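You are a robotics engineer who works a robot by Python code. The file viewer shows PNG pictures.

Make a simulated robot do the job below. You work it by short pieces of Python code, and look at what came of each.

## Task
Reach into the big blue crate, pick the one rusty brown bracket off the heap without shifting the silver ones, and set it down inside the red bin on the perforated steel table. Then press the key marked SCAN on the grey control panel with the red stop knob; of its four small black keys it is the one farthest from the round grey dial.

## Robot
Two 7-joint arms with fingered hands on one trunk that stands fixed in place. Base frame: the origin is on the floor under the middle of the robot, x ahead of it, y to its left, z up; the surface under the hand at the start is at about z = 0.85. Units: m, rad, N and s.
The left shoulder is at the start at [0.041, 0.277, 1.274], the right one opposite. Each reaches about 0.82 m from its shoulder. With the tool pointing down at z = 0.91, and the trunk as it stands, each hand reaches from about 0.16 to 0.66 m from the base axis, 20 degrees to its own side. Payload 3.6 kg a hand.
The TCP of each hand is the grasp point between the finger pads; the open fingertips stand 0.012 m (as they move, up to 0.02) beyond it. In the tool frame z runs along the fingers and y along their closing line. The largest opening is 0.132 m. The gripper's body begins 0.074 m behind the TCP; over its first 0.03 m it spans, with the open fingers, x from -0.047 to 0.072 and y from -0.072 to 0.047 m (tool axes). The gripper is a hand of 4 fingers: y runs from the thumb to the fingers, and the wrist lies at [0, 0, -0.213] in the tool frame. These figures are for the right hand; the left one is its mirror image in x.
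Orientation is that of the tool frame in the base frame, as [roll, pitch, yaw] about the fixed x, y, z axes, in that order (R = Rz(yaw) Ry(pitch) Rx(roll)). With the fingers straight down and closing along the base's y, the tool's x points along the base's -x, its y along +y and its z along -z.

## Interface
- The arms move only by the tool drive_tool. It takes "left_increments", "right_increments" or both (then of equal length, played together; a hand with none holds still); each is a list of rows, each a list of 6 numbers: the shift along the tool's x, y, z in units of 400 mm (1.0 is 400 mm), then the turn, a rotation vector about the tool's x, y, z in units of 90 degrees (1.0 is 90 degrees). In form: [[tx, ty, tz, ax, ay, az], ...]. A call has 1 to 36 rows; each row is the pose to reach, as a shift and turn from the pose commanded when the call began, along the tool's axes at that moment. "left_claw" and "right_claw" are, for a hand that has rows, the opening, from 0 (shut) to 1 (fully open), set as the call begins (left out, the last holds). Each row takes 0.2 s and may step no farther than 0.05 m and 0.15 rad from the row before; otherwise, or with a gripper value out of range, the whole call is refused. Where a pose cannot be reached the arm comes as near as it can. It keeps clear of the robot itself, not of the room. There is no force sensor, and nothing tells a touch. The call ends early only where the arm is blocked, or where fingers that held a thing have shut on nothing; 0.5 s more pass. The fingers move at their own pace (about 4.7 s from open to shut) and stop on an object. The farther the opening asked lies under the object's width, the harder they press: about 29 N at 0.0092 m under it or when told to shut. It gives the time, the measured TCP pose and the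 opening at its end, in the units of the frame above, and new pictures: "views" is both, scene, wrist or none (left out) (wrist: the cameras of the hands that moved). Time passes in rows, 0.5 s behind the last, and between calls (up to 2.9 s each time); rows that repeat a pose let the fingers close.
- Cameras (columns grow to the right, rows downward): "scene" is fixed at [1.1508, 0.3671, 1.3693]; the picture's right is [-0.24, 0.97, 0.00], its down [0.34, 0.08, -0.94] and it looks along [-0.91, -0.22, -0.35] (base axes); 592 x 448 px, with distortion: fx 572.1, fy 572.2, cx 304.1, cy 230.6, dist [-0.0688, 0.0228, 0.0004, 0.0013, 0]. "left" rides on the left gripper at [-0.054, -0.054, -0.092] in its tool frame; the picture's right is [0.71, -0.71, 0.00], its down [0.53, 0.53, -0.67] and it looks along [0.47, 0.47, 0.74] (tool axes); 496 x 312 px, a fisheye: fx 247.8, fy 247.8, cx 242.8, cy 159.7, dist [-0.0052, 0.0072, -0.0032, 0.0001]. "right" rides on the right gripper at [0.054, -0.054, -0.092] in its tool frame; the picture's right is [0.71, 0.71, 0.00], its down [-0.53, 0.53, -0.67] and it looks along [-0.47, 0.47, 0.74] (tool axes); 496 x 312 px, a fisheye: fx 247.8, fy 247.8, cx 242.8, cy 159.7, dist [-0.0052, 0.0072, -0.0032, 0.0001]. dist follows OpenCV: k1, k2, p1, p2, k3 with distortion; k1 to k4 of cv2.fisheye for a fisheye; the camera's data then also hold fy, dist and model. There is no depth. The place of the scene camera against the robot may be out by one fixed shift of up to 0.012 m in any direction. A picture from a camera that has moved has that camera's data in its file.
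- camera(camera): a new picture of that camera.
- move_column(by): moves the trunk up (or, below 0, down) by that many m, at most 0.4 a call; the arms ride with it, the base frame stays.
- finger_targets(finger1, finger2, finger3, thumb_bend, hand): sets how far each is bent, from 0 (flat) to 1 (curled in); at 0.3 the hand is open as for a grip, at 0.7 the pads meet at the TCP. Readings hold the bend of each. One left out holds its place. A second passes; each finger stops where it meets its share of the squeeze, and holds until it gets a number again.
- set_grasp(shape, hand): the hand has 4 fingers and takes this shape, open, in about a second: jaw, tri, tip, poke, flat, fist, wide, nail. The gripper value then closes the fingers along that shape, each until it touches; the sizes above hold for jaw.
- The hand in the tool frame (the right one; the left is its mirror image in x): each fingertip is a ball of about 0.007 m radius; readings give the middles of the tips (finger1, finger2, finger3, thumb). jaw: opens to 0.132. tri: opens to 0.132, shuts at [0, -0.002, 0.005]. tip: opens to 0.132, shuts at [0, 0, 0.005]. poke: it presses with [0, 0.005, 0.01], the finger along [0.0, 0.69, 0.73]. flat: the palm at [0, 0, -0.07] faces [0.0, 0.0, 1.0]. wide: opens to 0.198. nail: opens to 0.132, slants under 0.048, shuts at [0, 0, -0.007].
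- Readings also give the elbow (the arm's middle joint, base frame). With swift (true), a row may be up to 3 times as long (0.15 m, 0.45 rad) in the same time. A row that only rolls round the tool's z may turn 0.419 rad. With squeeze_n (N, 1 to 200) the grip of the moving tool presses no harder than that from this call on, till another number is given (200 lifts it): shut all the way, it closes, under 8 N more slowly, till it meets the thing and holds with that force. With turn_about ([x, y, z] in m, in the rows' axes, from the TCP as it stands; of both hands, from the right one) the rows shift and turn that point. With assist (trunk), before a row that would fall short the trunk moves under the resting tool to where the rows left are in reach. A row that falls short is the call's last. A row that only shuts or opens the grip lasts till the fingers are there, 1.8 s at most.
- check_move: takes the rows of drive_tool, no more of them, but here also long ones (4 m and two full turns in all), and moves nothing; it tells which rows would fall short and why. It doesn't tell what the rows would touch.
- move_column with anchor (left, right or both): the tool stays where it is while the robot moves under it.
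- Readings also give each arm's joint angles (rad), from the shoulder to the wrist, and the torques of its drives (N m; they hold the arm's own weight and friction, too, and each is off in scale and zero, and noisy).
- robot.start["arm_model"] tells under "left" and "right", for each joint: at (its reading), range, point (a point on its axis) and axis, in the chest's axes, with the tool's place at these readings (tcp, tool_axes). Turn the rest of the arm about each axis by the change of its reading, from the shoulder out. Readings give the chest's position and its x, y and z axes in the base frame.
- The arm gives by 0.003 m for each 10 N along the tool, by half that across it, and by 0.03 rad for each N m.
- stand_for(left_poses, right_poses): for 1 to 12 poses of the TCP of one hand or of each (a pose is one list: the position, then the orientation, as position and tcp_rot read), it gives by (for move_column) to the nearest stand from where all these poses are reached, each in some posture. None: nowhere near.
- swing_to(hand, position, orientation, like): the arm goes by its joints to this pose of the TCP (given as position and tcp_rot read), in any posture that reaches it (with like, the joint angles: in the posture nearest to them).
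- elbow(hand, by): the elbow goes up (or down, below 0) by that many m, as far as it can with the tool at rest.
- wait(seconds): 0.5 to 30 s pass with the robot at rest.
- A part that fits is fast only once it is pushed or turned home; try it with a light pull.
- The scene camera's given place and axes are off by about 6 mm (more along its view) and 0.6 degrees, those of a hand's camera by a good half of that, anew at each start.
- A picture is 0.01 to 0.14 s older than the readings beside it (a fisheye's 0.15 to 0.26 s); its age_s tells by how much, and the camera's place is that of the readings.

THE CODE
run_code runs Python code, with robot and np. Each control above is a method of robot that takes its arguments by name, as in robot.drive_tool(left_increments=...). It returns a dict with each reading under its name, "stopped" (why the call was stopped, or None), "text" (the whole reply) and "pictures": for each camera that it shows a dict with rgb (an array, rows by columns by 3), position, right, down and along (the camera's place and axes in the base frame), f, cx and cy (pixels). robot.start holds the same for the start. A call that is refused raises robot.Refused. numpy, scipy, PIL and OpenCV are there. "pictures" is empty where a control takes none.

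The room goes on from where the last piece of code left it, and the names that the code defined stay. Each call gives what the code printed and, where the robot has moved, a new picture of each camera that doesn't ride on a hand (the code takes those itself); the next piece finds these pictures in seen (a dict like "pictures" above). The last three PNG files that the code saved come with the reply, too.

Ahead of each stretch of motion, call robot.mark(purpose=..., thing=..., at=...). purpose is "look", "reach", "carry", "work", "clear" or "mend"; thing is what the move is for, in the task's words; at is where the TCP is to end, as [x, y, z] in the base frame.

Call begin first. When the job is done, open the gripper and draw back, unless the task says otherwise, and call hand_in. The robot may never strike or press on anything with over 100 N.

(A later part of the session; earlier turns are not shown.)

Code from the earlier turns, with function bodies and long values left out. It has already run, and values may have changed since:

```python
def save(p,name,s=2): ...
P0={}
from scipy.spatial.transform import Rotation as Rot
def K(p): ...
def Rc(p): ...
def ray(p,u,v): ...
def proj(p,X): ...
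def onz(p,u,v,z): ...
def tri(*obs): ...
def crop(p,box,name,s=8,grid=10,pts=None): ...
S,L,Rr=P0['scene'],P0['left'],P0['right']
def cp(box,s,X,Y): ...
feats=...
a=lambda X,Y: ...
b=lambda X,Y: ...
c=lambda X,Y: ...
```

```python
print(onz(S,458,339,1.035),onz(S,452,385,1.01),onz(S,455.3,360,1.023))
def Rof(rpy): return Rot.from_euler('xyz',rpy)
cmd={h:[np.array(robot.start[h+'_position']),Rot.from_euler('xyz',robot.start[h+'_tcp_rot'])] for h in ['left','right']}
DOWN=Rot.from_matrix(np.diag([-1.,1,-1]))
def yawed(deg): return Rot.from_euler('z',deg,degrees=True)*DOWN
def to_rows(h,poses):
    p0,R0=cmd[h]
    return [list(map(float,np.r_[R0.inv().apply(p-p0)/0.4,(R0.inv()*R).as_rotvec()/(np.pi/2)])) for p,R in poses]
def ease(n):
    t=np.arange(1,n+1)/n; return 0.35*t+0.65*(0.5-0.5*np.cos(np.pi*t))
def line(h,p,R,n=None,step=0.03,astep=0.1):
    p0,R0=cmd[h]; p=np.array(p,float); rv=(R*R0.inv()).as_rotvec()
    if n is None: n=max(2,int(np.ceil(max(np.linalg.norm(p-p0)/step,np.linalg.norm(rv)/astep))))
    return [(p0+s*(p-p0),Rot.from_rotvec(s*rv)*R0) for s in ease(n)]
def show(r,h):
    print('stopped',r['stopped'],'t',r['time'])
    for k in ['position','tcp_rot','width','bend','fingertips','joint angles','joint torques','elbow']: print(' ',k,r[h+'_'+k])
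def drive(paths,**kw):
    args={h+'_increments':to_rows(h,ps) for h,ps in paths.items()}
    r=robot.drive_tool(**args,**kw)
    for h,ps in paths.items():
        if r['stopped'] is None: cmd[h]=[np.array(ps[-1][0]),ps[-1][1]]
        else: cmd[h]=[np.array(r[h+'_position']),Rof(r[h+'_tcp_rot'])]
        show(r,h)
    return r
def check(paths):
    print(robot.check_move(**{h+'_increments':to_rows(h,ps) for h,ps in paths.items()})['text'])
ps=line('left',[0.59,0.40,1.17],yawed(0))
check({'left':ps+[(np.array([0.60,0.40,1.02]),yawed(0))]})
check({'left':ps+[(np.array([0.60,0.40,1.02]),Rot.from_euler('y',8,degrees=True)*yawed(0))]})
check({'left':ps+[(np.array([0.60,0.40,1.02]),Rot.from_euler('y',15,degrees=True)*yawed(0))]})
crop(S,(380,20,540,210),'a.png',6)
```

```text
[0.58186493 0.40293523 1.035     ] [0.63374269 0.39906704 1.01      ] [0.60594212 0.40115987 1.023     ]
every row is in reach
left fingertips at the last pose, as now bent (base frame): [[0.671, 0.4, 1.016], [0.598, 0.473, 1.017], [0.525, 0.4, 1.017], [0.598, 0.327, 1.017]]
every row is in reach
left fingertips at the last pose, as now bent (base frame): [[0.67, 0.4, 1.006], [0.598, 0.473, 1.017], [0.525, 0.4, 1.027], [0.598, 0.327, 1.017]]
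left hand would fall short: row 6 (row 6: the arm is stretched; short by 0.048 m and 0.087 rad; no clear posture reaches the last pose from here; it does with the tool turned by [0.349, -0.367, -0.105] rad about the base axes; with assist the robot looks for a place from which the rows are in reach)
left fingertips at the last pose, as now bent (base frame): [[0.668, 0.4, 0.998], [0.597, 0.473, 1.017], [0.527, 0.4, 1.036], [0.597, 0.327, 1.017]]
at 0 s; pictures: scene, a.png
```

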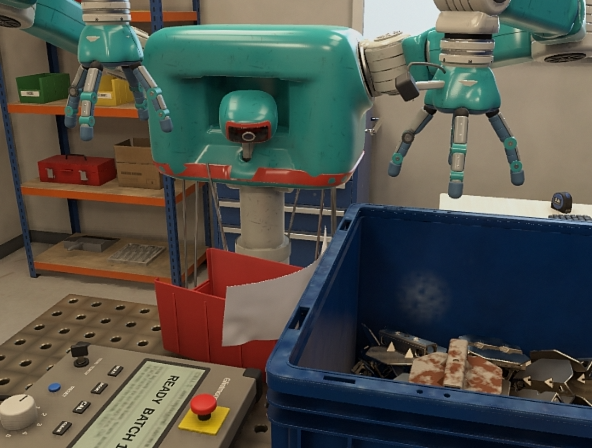

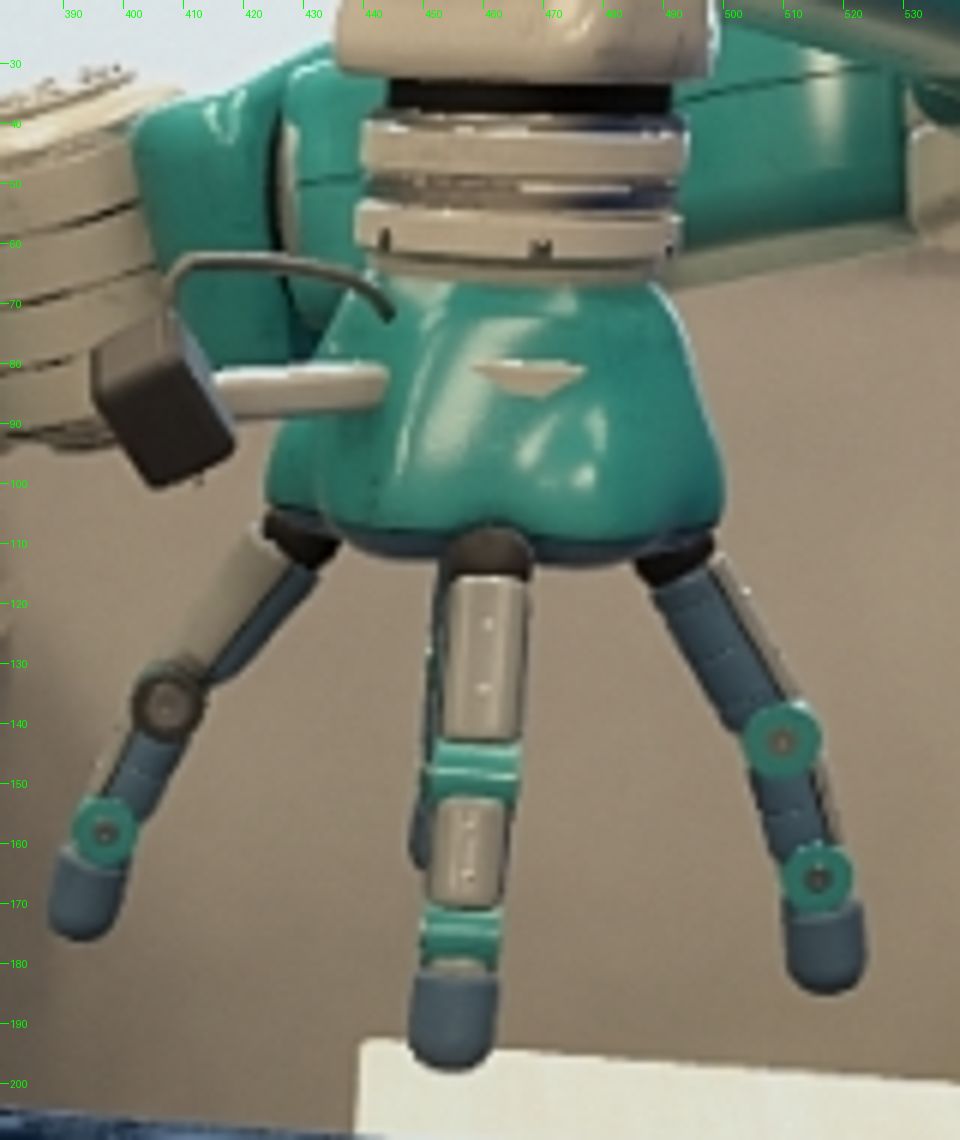

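```python
robot.mark(purpose='reach',thing='rusty brown bracket',at=[0.60,0.40,1.025])
r=drive({'left':line('left',[0.59,0.402,1.165],yawed(0),n=6)},left_claw=0.72,views='both')
r1=r
L1=robot.camera(camera='left')['pictures']['left']; S1=robot.camera(camera='scene')['pictures']['scene']
save(L1,'a.png',3)
```

```text
stopped None t 2.4
  position [0.5865, 0.4017, 1.1656]
  tcp_rot [-3.141, -0.001, -3.14]
  width 0.0937
  bend [0.41, 0.41, 0.41, 0.42]
  fingertips [[-0.0539, -0.0006, 0.0047], [0.0004, 0.0542, 0.0052], [0.0548, -0.0002, 0.0043], [0.0004, -0.0538, 0.0053]]
  joint angles [1.552, 0.967, -1.236, 0.867, -1.496, 1.74, -1.337]
  joint torques [16.14, 5.0, 4.96, 0.11, 0.14, -0.06, 0.08]
  elbow [0.306, 0.4387, 1.3282]
at 2 s; pictures: scene, a.png
```

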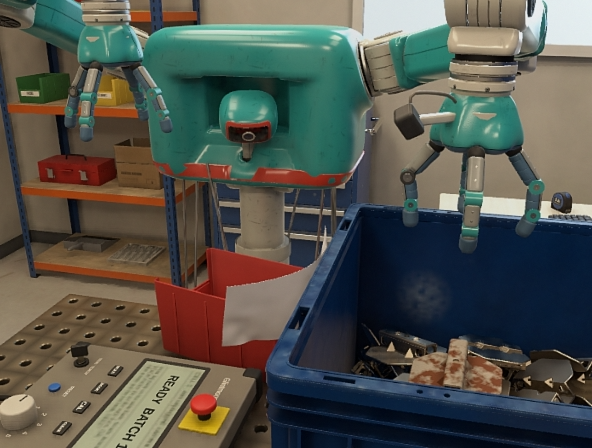

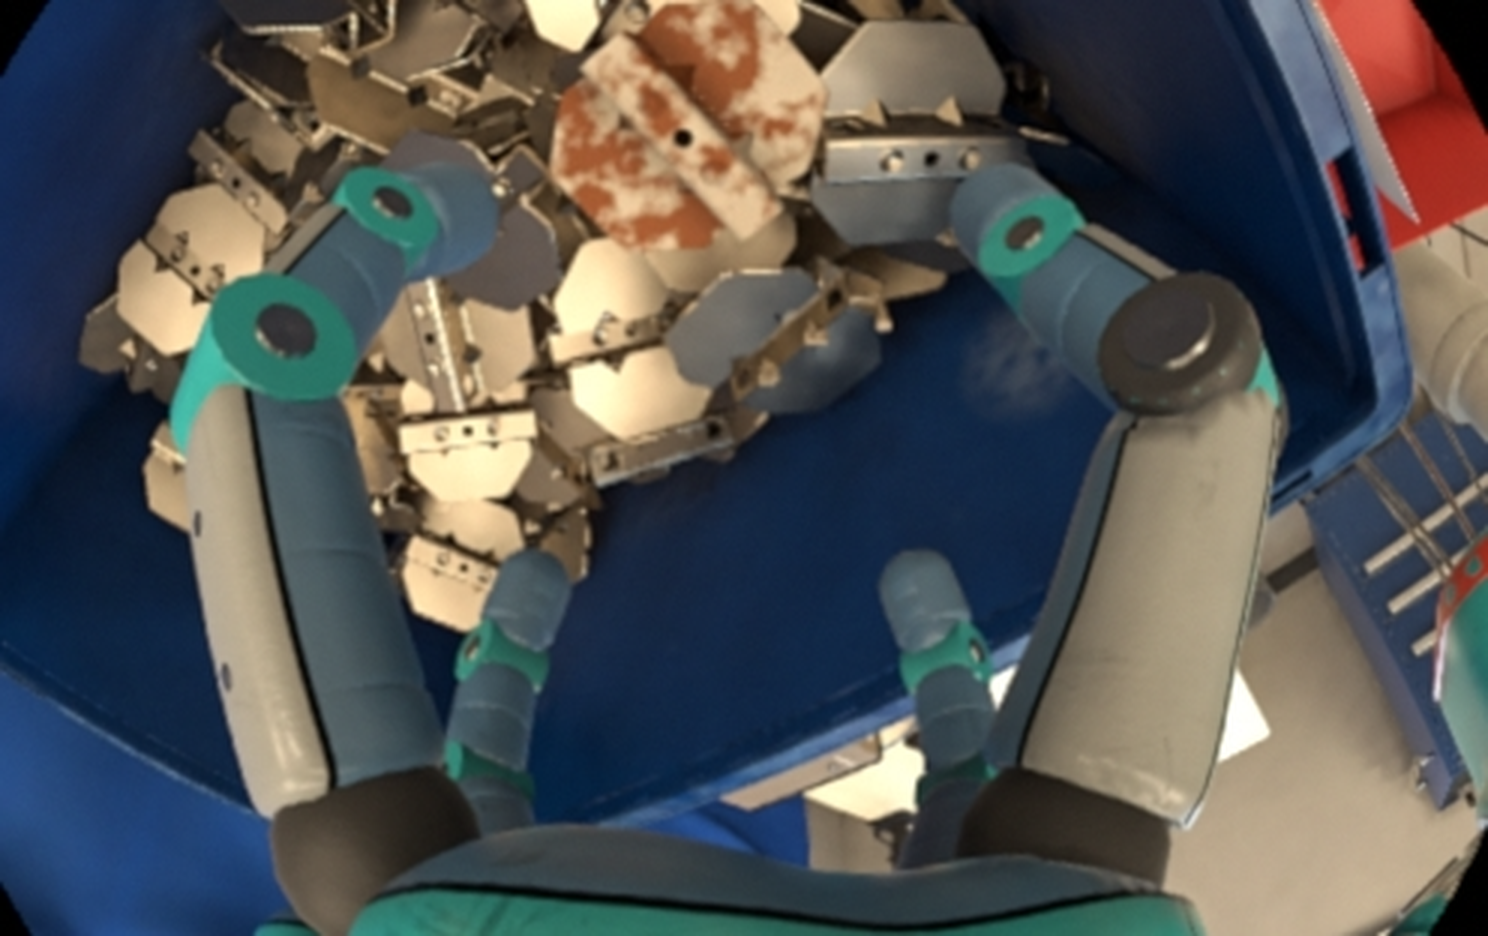

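```python
print(r1['text'])
rr=robot.camera(camera='left'); print(rr['text']); print({k:v for k,v in L1.items() if k!='rgb'})
crop(L1,(170,0,290,100),'a.png',11)
crop(S1,(390,315,530,410),'b.png',10)
crop(S1,(385,130,560,265),'c.png',7)
```

```text
time: 2.4
left_position: [0.5865, 0.4017, 1.1656]
left_tcp_rot: [-3.141, -0.001, -3.14]
left_width: 0.0937
left_shape: jaw
left_bend: [0.41, 0.41, 0.41, 0.42]
left_fingertips: [[-0.0539, -0.0006, 0.0047], [0.0004, 0.0542, 0.0052], [0.0548, -0.0002, 0.0043], [0.0004, -0.0538, 0.0053]]
left_joint angles: [1.552, 0.967, -1.236, 0.867, -1.496, 1.74, -1.337]
left_joint torques: [16.14, 5.0, 4.96, 0.11, 0.14, -0.06, 0.08]
left_elbow: [0.306, 0.4387, 1.3282]
right_position: [0.4591, -0.0574, 1.2188]
right_tcp_rot: [3.141, -0.002, 3.141]
right_width: 0.1319
right_shape: jaw
right_bend: [0.3, 0.3, 0.3, 0.3]
right_fingertips: [[0.0729, -0.0004, 0.0046], [0.0, 0.0714, 0.0041], [-0.0721, -0.0006, 0.0051], [0.0001, -0.073, 0.0048]]
right_joint angles: [1.869, 0.618, -1.307, 1.41, -1.218, 1.677, 2.777]
right_joint torques: [13.6, 3.2, 6.61, -1.63, 0.23, 0.02, 0.28]
right_elbow: [0.3304, -0.314, 1.396]
left joints allow a turn about the tool's z of: [1.571, -4.363]
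trunk travel left (down, up): [-0.533, 0.143]
chest position: [0.0029, 0.0009, 1.2557]
chest axes: [[1.0, -0.0001, -0.0066], [0.0001, 1.0, -0.0001], [0.0066, 0.0001, 1.0]]
taken
{'position': array([0.6412, 0.3468, 1.2574]), 'right': array([-0.7073, -0.7069,  0.0012]), 'down': array([-0.5254,  0.5267,  0.6681]), 'along': array([-0.473 ,  0.4719, -0.744 ]), 'f': 247.8, 'cx': 242.8, 'cy': 159.7, 'fy': 247.8, 'dist': array([-0.0052,  0.0072, -0.0032,  0.0001]), 'model': 'fisheye', 'age_s': 0.193}
at 2 s; pictures: a.png, b.png, c.png
```

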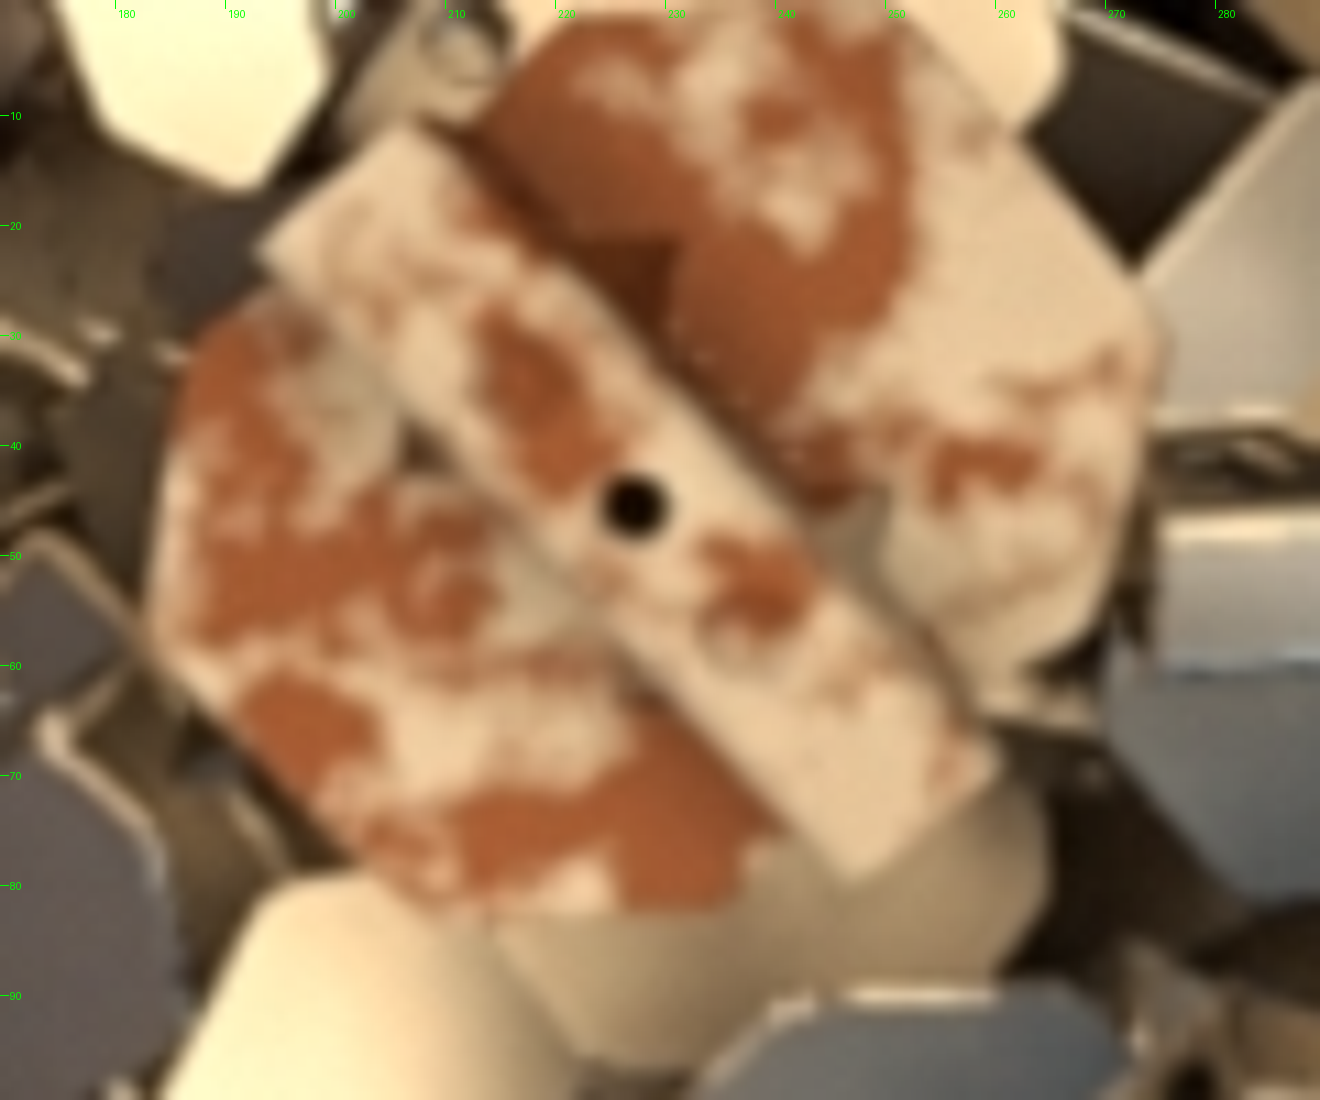

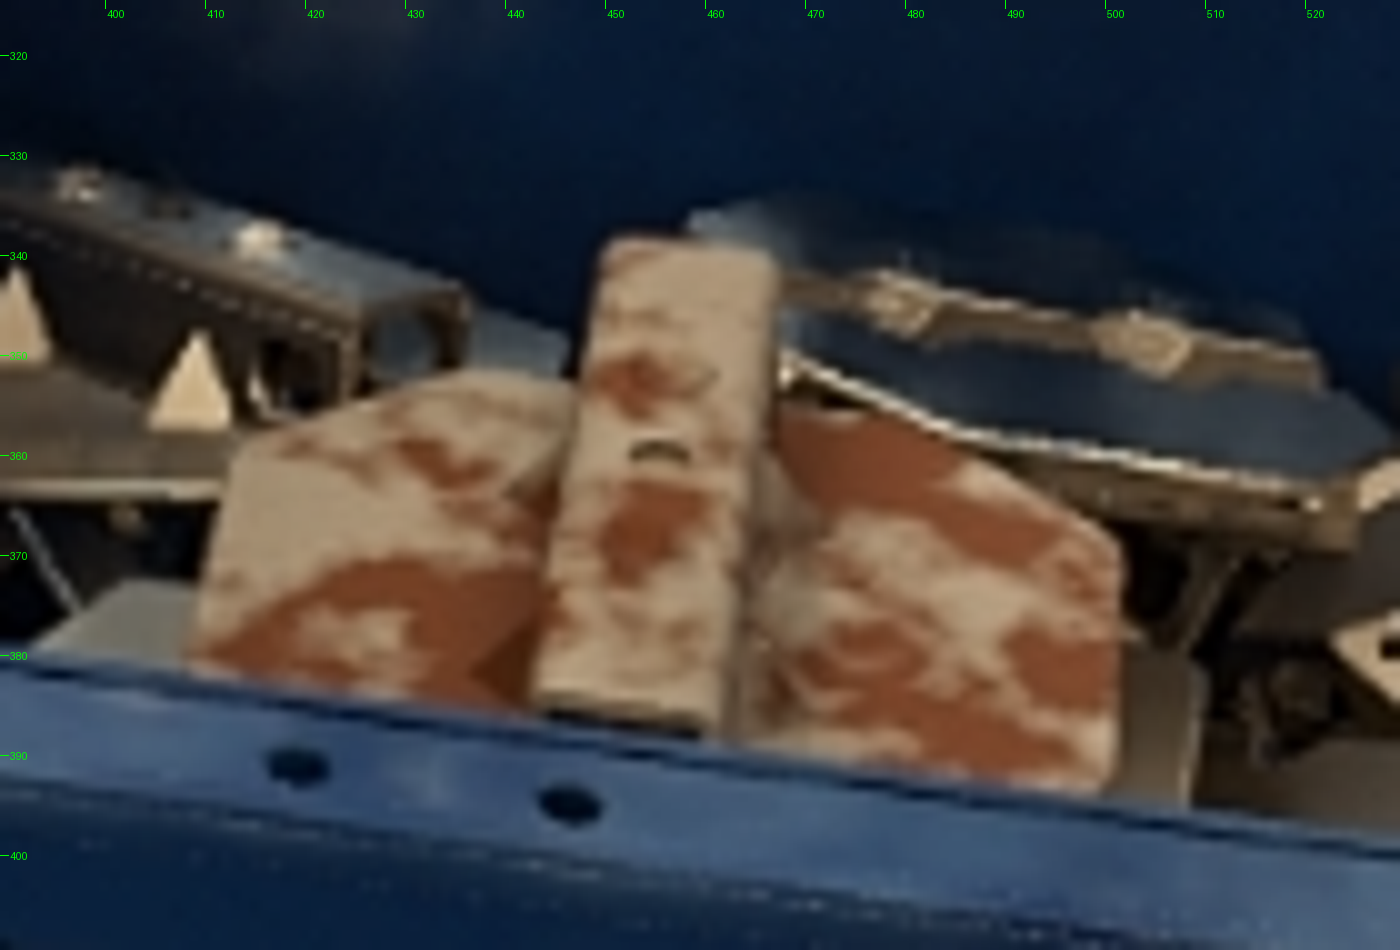

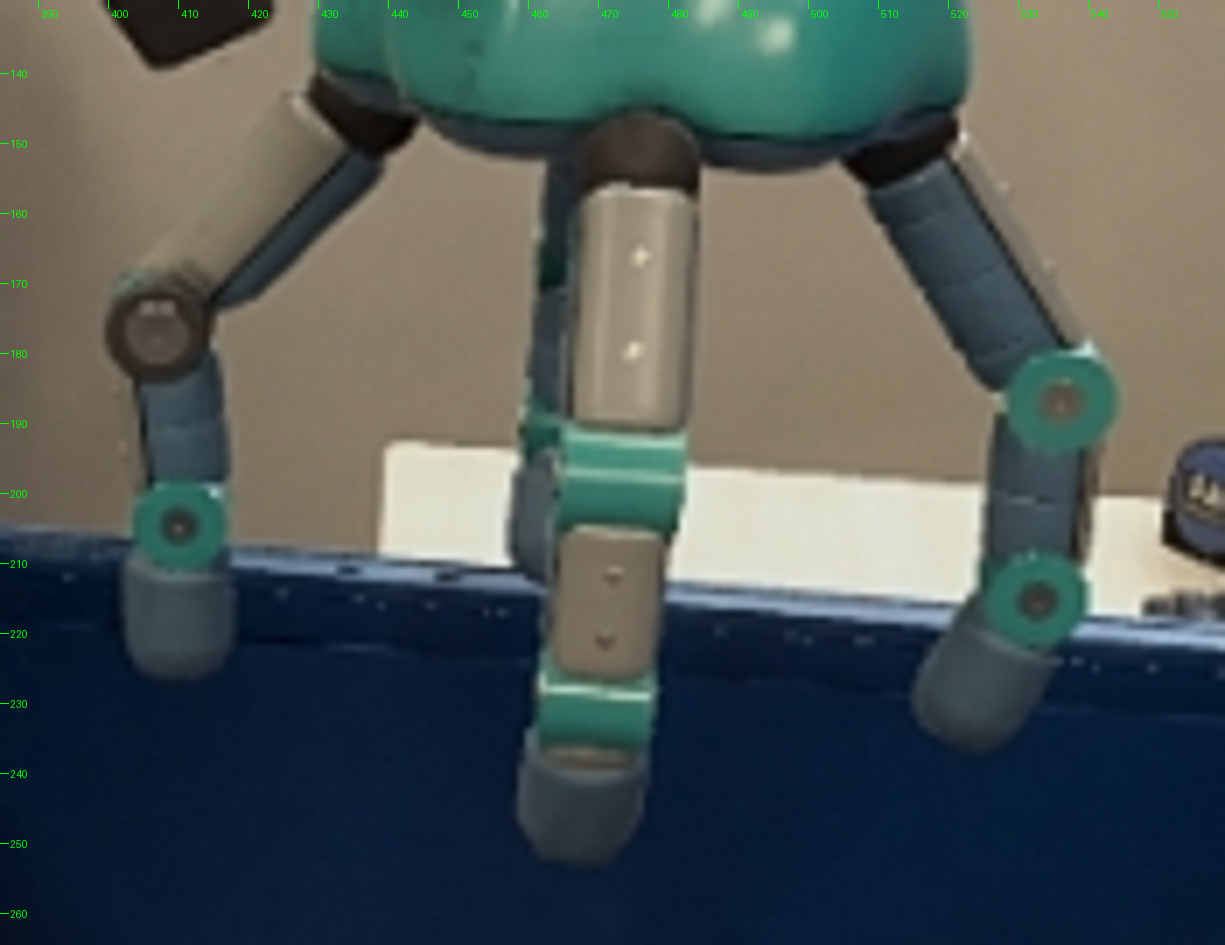

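```python
l=lambda X,Y:(L1,*cp((170,0),11,X,Y)); s=lambda X,Y:(S1,*cp((390,315),10,X,Y))
BF={'hole':((660,455),(634,507)),'t_nr_y-':((601,237),(1003,765)),'t_nr_y+':((778,250),(853,884)),'t_far_y-':((531,692),(405,118)),'t_far_y+':((720,708),(250,250)),
'w+near':((1122,540),(430,915)),'w+far':((1112,790),(143,630)),'w+in':((862,410),(735,908)),'w-near':((236,443),(1165,320)),'w-far':((186,655),(895,12)),'w-in':((462,370),(1098,625))}
for k,(a_,b_) in BF.items(): print(k,tri(s(*a_),l(*b_)))
print('LL w+near',tri((L,116,15.8),l(430,915)),'w+in',tri((L,138.5,11),l(735,908)))
def tips(r,h):
    return np.array(r[h+'_position'])+Rof(r[h+'_tcp_rot']).apply(np.array(r[h+'_fingertips']))
def ballpts(p,C,rad=0.007,n=24):
    d=C-p['position']; d/=np.linalg.norm(d); e1=np.cross(d,[0.3,0.2,1]); e1/=np.linalg.norm(e1); e2=np.cross(d,e1)
    a=np.linspace(0,2*np.pi,n,endpoint=False)
    return np.r_[proj(p,C+rad*(np.outer(np.cos(a),e1)+np.outer(np.sin(a),e2))),proj(p,C)]
crop(L1,(110,30,380,230),'a.png',5,pts=np.vstack([ballpts(L1,C) for C in tips(r1,'left')]))
crop(S1,(385,130,560,265),'b.png',7,pts=np.vstack([ballpts(S1,C,n=12) for C in tips(r1,'left')]))
crop(S1,(50,60,190,150),'c.png',8,pts=np.vstack([ballpts(S1,C,n=12) for C in tips(r1,'right')]))
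for P_,r_,h in [(L,robot.start,'left'),(L1,r1,'left'),(Rr,robot.start,'right')]:
    Rt=Rof(r_[h+'_tcp_rot']); print(Rt.inv().apply(P_['position']-np.array(r_[h+'_position'])), (Rt.inv().as_matrix()@Rc(P_)).T.round(4).tolist())
```

```text
hole (array([0.6057, 0.4022, 1.0232]), [0.0008, 0.0008])
t_nr_y- (array([0.5662, 0.3957, 1.0259]), [0.0011, 0.0011])
t_nr_y+ (array([0.5675, 0.4141, 1.0273]), [0.0001, 0.0001])
t_far_y- (array([0.6438, 0.3903, 1.0174]), [0.0013, 0.0013])
t_far_y+ (array([0.6458, 0.4082, 1.0197]), [0.0005, 0.0005])
w+near (array([0.5889, 0.4519, 1.0084]), [0.0005, 0.0005])
w+far (array([0.6293, 0.4489, 1.0043]), [0.0001, 0.0001])
w+in (array([0.5685, 0.4272, 1.0093]), [0.0021, 0.0021])
w-near (array([0.5815, 0.3579, 1.0022]), [0.0018, 0.0018])
w-far (array([0.6193, 0.3553, 0.999 ]), [0.0019, 0.0019])
w-in (array([0.564 , 0.3827, 1.0049]), [0.002, 0.002])
LL w+near (array([0.5871, 0.4558, 0.9996]), [0.0008, 0.0008]) w+in (array([0.5662, 0.4327, 1.004 ]), [0.0014, 0.0014])
[-0.05360772 -0.05394067 -0.09341449] [[0.7074, -0.7068, -0.0021], [0.5233, 0.5258, -0.6706], [0.4751, 0.4733, 0.7418]]
[-0.05452067 -0.05504148 -0.09182196] [[0.7084, -0.7058, -0.0001], [0.5252, 0.5272, -0.6679], [0.4715, 0.4731, 0.7442]]
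[ 0.05335141 -0.05307735 -0.09142495] [[0.7067, 0.7076, 0.0012], [-0.5252, 0.5256, -0.6692], [-0.4741, 0.4723, 0.7431]]
at 2 s; pictures: a.png, b.png, c.png
```

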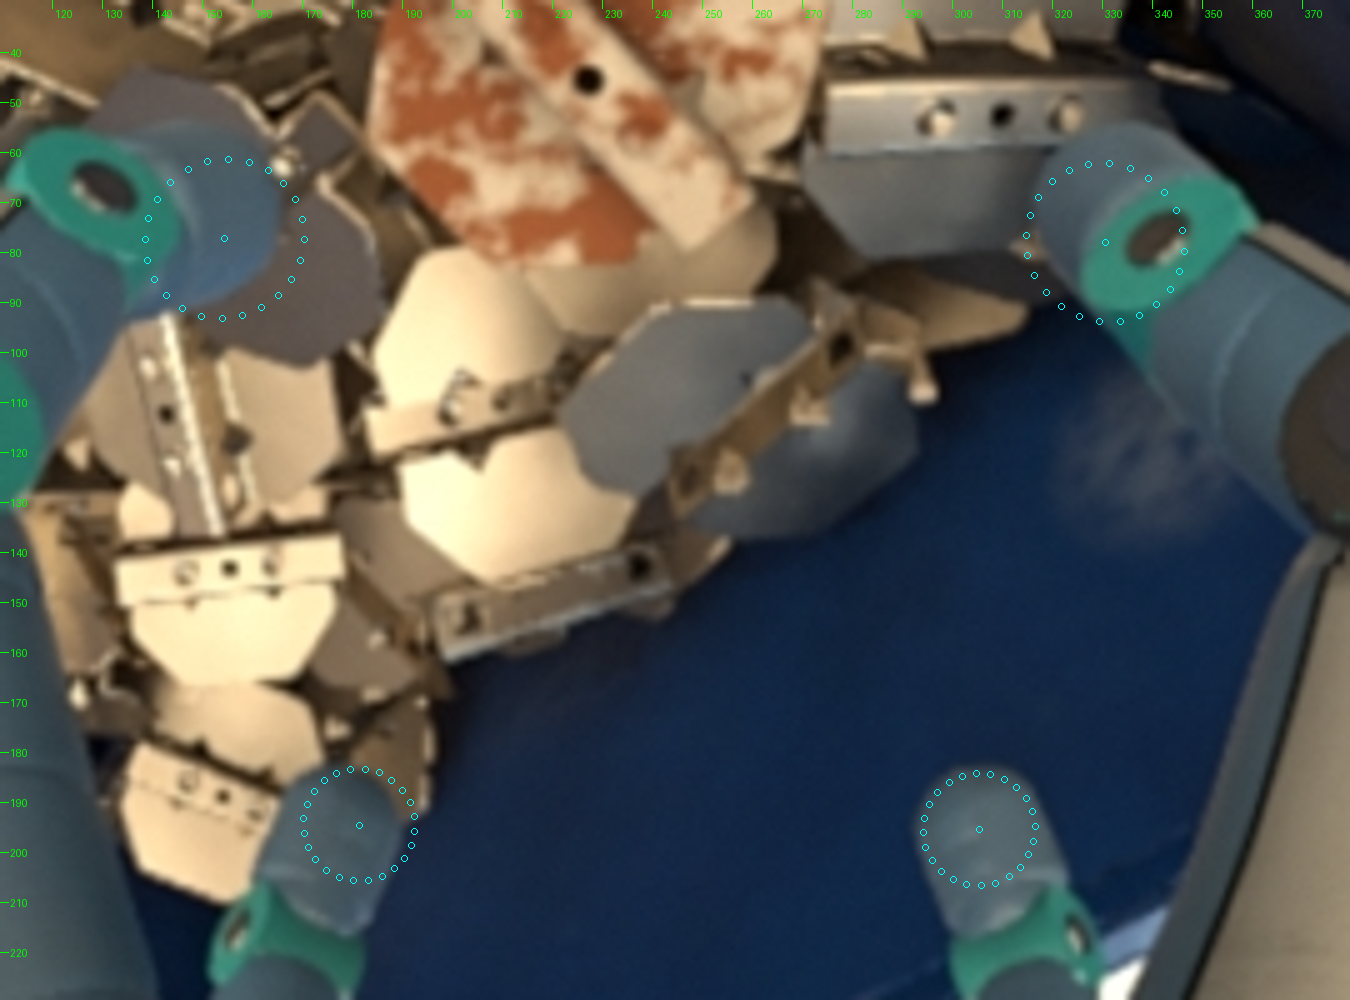

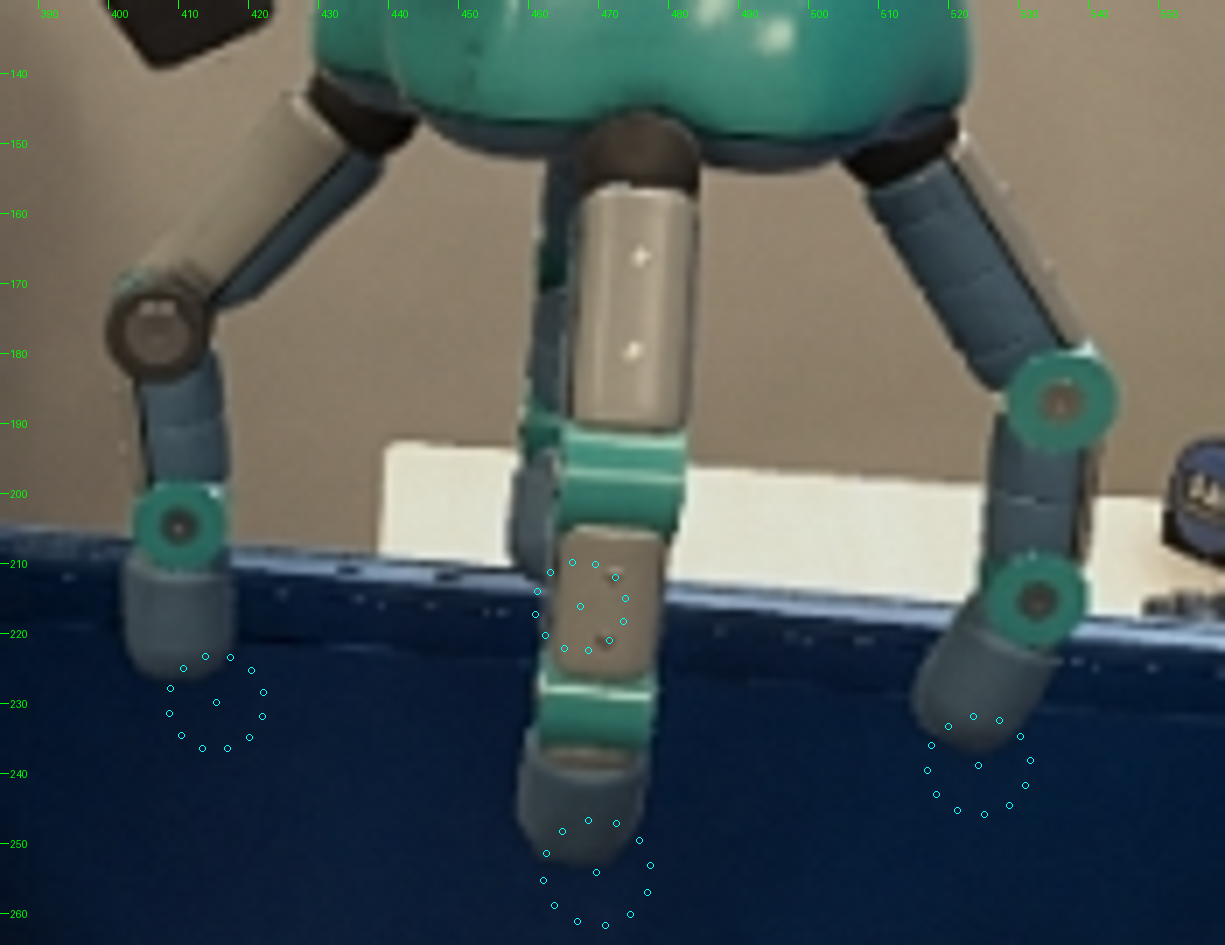

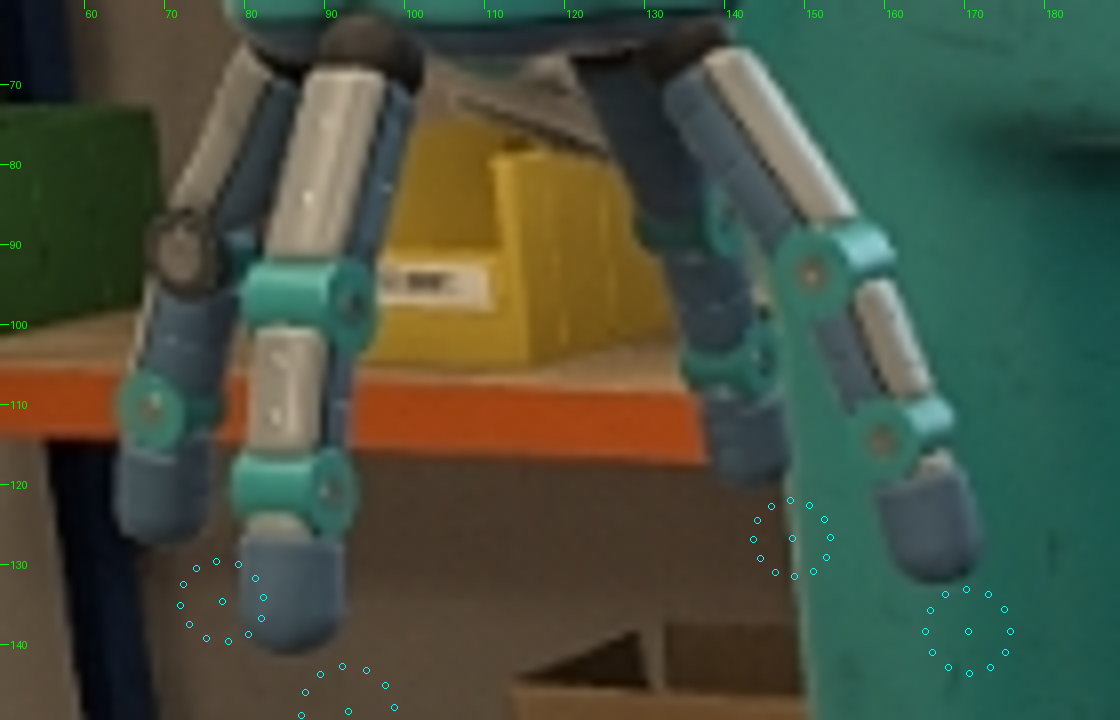

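```python
from scipy.optimize import least_squares
views={'S':('scene',S),'L0':('left',L),'L1':('left',L1),'R0':('right',Rr)}
def nomtips(r,h):
    f=np.array(r[h+'_fingertips']); return np.array(r[h+'_position'])+Rof(r[h+'_tcp_rot']).apply(f)
tl0,tl1,tr0=nomtips(robot.start,'left'),nomtips(r1,'left'),nomtips(robot.start,'right')
known=[('S',tl1[3],(410,219.6),1.5),('S',tl1[1],(524.2,229.5),1.5),('S',tl1[0],(467.5,245.3),1.5),('S',tl1[2],(464,206.3),1.5),
('S',tl0[3],(393.3,170.5),1.5),('S',tl0[1],(517.3,179.2),1.5),('S',tl0[0],(455,191.5),1.5),
('S',tr0[3],(69.7,122.4),1.2),('S',tr0[2],(86,135.4),1.2),('S',tr0[0],(143.3,115.6),1.2),('S',tr0[1],(166.3,127),1.2),
('L1',tl1[1],(180.2,194),3),('L1',tl1[2],(305,194),3),('L1',tl1[0],(149.5,71),4),('L1',tl1[3],(333,70),4),
('L0',tl0[1],(162.5,206),3),('L0',tl0[2],(320.5,207),3),('L0',tl0[0],(116.5,45.5),4),('L0',tl0[3],(366.5,45.5),4),
('R0',tr0[2],(162.5,214),3),('R0',tr0[1],(321,214),3),('R0',tr0[3],(114,54),4),('R0',tr0[0],(368,53.5),4)]
shared={}
for k,(s_,r_) in feats.items():
    if k in('y1','y2'): continue
    shared[k]=[('S',cp((0,325),5,*s_),0.5),('R0',cp((110,15),6,*r_),0.5)]
shared['y12']=[('S',cp((0,325),5,1149,415),0.5),('R0',cp((110,15),6,899,808),0.5)]
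del shared['y12'],shared['y3']
shared['binc']=[('S',cp((140,190),5,76,452),1),('R0',cp((250,0),6,93,212),1)]
shared['pap1']=[('S',(226,286),1),('R0',(241.3,269.6),1)]
shared['pap2']=[('S',(221.7,345.5),1),('R0',(240,233),1)]
shared['h1']=[('S',(434.3,210.8),.5),('L0',(281.8,93.3),.5)]
shared['h2']=[('S',(448.5,211.9),.5),('L0',(262.3,108.8),.5)]
for k,(a_,b_) in BF.items():
    sg=0.4 if k=='hole' else 1.0 if k[0]=='t' else 1.5
    shared[k]=[('S',cp((390,315),10,*a_),sg),('L1',cp((170,0),11,*b_),sg)]
shared['w+near'].append(('L0',(116,15.8),1.5)); 
shared['cream']=[('S',cp((390,315),10,975,485),.7),('L1',cp((170,0),11,578,888),.7),('L0',cp((80,0),14,675,150),.7)]
shared['spot']=[('S',cp((390,315),10,1072,578),.7),('L1',cp((170,0),11,400,845),.7),('L0',cp((80,0),14,470,122),.7)]
cams=['scene','left','right']
def corr(p,x):
    q=dict(p); R=Rc(p); q['position']=p['position']+R@x[:3]; R2=R@Rot.from_rotvec(x[3:]).as_matrix()
    q['right'],q['down'],q['along']=R2.T; return q
def BA(verbose=True):
    global CAL,V,PT
    names=list(shared); vn=list(views)
    X0=np.array([tri(*[(views[v][1],*uv) for v,uv,_ in shared[k]])[0] for k in names])
    def unpack(x):
        cal={c:x[6*i:6*i+6] for i,c in enumerate(cams)}
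        e=x[18:18+6*len(vn)].reshape(-1,6)
        return cal,e,{v:corr(views[v][1],cal[views[v][0]]+e[i]*(views[v][0]!='scene')) for i,v in enumerate(vn)},x[18+6*len(vn):].reshape(-1,3)
    def res(x):
        cal,e,V,X=unpack(x); out=[]
        out+=list(cal['scene']/[.007,.007,.01,.008,.008,.008])
        for c in cams[1:]: out+=list(cal[c]/[.0025,.0025,.004,.005,.005,.005])
        out+=list((e/[.0007,.0007,.0007,.0015,.0015,.0015]).ravel())
        for v,P,uv,sg in known: out+=list((proj(V[v],P)[0]-uv)/sg)
        for k,P in zip(names,X):
            for v,uv,sg in shared[k]: out+=list((proj(V[v],P)[0]-uv)/sg)
        return np.array(out)
    sol=least_squares(res,np.r_[np.zeros(18+6*len(vn)),X0.ravel()],loss='soft_l1',f_scale=2,x_scale=0.003)
    CAL,e,V,X=unpack(sol.x); PT=dict(zip(names,X))
    cov=np.linalg.inv(sol.jac.T@sol.jac); sd=np.sqrt(np.diag(cov))[18+6*len(vn):].reshape(-1,3)
    for c in cams: print(c,CAL[c].round(4))
    print('cost',sol.cost)
    if verbose:
        print([(v,(proj(V[v],P)[0]-uv).round(1).tolist()) for v,P,uv,sg in known])
        for k,P,d in zip(names,X,sd): print(k,P.round(4),(d*1000).round(1),[(v,(proj(V[v],P)[0]-uv).round(1).tolist()) for v,uv,_ in shared[k]])
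BA()
```

```text
scene [ 0.0006  0.0065  0.0074 -0.008   0.0077 -0.0057]
left [ 0.0004 -0.0002  0.0042  0.0019  0.0014 -0.002 ]
right [ 0.0005 -0.0039  0.0026  0.0013  0.002   0.0003]
cost 17.17316022100398
[('S', [1.8, 0.0]), ('S', [-2.6, -0.3]), ('S', [-0.9, -1.5]), ('S', [0.2, 0.2]), ('S', [1.3, 0.9]), ('S', [-0.8, 1.6]), ('S', [0.3, 1.1]), ('S', [0.6, 0.2]), ('S', [-0.0, 0.5]), ('S', [-0.6, -0.1]), ('S', [-1.5, -0.3]), ('L1', [-1.0, 1.3]), ('L1', [1.5, 2.6]), ('L1', [1.5, 2.9]), ('L1', [0.4, 5.1]), ('L0', [-1.1, -1.9]), ('L0', [-2.2, -0.9]), ('L0', [-1.4, 1.4]), ('L0', [-1.2, 0.1]), ('R0', [-0.1, -3.2]), ('R0', [-1.5, -1.9]), ('R0', [-0.6, 0.5]), ('R0', [0.2, 0.2])]
scan [ 0.5761 -0.0299  0.9051] [1.7 1.4 1.6] [('S', [-0.0, 0.0]), ('R0', [0.0, 0.0])]
mode [ 0.6159 -0.03    0.9049] [1.7 1.4 1.6] [('S', [-0.1, 0.0]), ('R0', [0.2, 0.0])]
cal [ 0.6558 -0.03    0.9049] [1.7 1.5 1.6] [('S', [0.1, 0.0]), ('R0', [-0.2, -0.0])]
clear [ 0.696  -0.0299  0.9052] [1.7 1.6 1.7] [('S', [0.0, 0.0]), ('R0', [-0.0, -0.0])]
blue [ 0.631  -0.0867  0.9059] [1.7 1.5 1.6] [('S', [-0.0, -0.0]), ('R0', [0.0, 0.0])]
lcd1 [ 0.5411 -0.001   0.9025] [1.7 1.3 1.6] [('S', [-0.0, 0.0]), ('R0', [0.0, 0.0])]
lcd2 [0.541  0.087  0.9024] [1.9 1.2 1.6] [('S', [0.1, -0.0]), ('R0', [-0.2, -0.1])]
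stop [0.6351 0.1246 0.9276] [1.9 1.2 1.6] [('S', [-0.1, 0.0]), ('R0', [0.2, 0.1])]
dial [ 0.6957 -0.0886  0.9258] [1.6 1.6 1.6] [('S', [0.0, 0.0]), ('R0', [-0.1, 0.0])]
binc [ 0.4366 -0.0353  0.9735] [1.9 1.5 2.1] [('S', [-0.4, 0.1]), ('R0', [0.4, 0.1])]
pap1 [0.7104 0.1917 1.1258] [2.9 1.8 1.7] [('S', [0.0, -0.0]), ('R0', [-0.1, -0.0])]
pap2 [0.701  0.1801 1.0549] [2.5 1.7 1.8] [('S', [-0.2, 0.1]), ('R0', [0.4, 0.2])]
h1 [0.4332 0.3709 1.1204] [1.3 0.7 1.3] [('S', [0.4, -0.1]), ('L0', [0.1, -0.2])]
h2 [0.4333 0.3885 1.1206] [1.3 0.7 1.3] [('S', [0.2, -0.1]), ('L0', [0.1, -0.1])]
hole [0.6023 0.4071 1.0107] [1.3 0.7 1.4] [('S', [-0.1, 0.0]), ('L1', [-0.1, 0.1])]
t_nr_y- [0.5607 0.4007 1.012 ] [1.9 1.  2.2] [('S', [0.0, -0.0]), ('L1', [0.0, -0.0])]
t_nr_y+ [0.562  0.4195 1.0136] [2.  1.1 2.2] [('S', [-0.6, 0.1]), ('L1', [-0.3, 0.5])]
t_far_y- [0.642  0.3947 1.0062] [1.5 1.  1.9] [('S', [0.2, -0.0]), ('L1', [0.1, -0.1])]
t_far_y+ [0.6441 0.4129 1.0087] [1.5 1.  1.8] [('S', [-0.2, 0.0]), ('L1', [-0.1, 0.2])]
w+near [0.585  0.4578 0.9959] [1.8 1.4 2.3] [('S', [-0.8, 0.2]), ('L1', [-0.4, 0.6]), ('L0', [-0.0, 0.1])]
w+far [0.6269 0.4544 0.993 ] [2.2 1.5 2.6] [('S', [-0.4, 0.1]), ('L1', [-0.3, 0.4])]
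w+in [0.5634 0.433  0.9958] [2.7 1.7 3.1] [('S', [1.3, -0.3]), ('L1', [0.8, -1.1])]
w-near [0.5771 0.362  0.9888] [2.4 1.3 3. ] [('S', [-0.1, -0.0]), ('L1', [-0.1, 0.1])]
w-far [0.6167 0.3593 0.9869] [2.1 1.3 2.7] [('S', [0.0, 0.0]), ('L1', [0.0, -0.0])]
w-in [0.5586 0.3875 0.9908] [2.7 1.4 3.2] [('S', [0.5, -0.0]), ('L1', [0.3, -0.3])]
cream [0.5764 0.4437 0.9958] [1.4 0.9 1.6] [('S', [0.3, -0.2]), ('L1', [0.0, -0.4]), ('L0', [0.2, 0.1])]
spot [0.5931 0.4526 0.9961] [1.4 0.9 1.6] [('S', [-0.1, -0.1]), ('L1', [-0.1, -0.4]), ('L0', [0.1, 0.4])]
at 2 s; pictures: none, as the robot has not moved
```

```python
def bracket_frame():
    ax=(PT['t_far_y-']+PT['t_far_y+']-PT['t_nr_y-']-PT['t_nr_y+']); ax/=np.linalg.norm(ax)
    ay=(PT['w+near']+PT['w+far']-PT['w-near']-PT['w-far']); ay-=ax*(ax@ay); ay/=np.linalg.norm(ay)
    return ax,ay,np.cross(ax,ay)
ax,ay,an=bracket_frame(); print(ax,ay,an)
Rg=Rot.from_matrix(np.stack([-ax,ay,-an],1))
G=PT['hole']-0.003*an
cmd['left'][0]=np.array([0.587,0.4013,1.1655])
ps=line('left',G+0.05*an,Rg,n=5)
check({'left':ps+[(G,Rg)]})
robot.mark(purpose='reach',thing='rusty brown bracket',at=G.round(3).tolist())
r2=drive({'left':ps},left_claw=0.75)
L2=robot.camera(camera='left')['pictures']['left']; S2=robot.camera(camera='scene')['pictures']['scene']
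save(L2,'a.png',3); crop(L2,(140,10,330,160),'b.png',7); crop(S2,(385,220,560,410),'c.png',6)
print(cmd['left'][0],cmd['left'][1].as_euler('xyz'))
```

```text
[ 0.99487603 -0.07717186 -0.06531603] [0.08167693 0.99424181 0.06936929] [ 0.05958657 -0.07434866  0.99545051]
every row is in reach
left fingertips at the last pose, as now bent (base frame): [[0.657, 0.404, 1.0], [0.608, 0.462, 1.007], [0.55, 0.412, 1.007], [0.599, 0.355, 0.999]]
stopped None t 3.9
  position [0.6054, 0.4043, 1.0585]
  tcp_rot [3.071, -0.068, 3.063]
  width 0.0971
  bend [0.4, 0.4, 0.4, 0.41]
  fingertips [[-0.0558, 0.0001, 0.0047], [-0.0001, 0.0556, 0.0056], [0.0558, -0.0002, 0.0052], [-0.0002, -0.0559, 0.006]]
  joint angles [1.436, 0.785, -1.309, 0.649, -1.571, 1.618, -1.506]
  joint torques [17.74, 5.98, 4.28, 0.6, 0.03, -0.07, 0.13]
  elbow [0.3287, 0.4005, 1.2789]
[0.60513029 0.40355639 1.05750543] [ 3.0720188  -0.06536256  3.06417835]
at 4 s; pictures: scene, a.png, b.png, c.png
```

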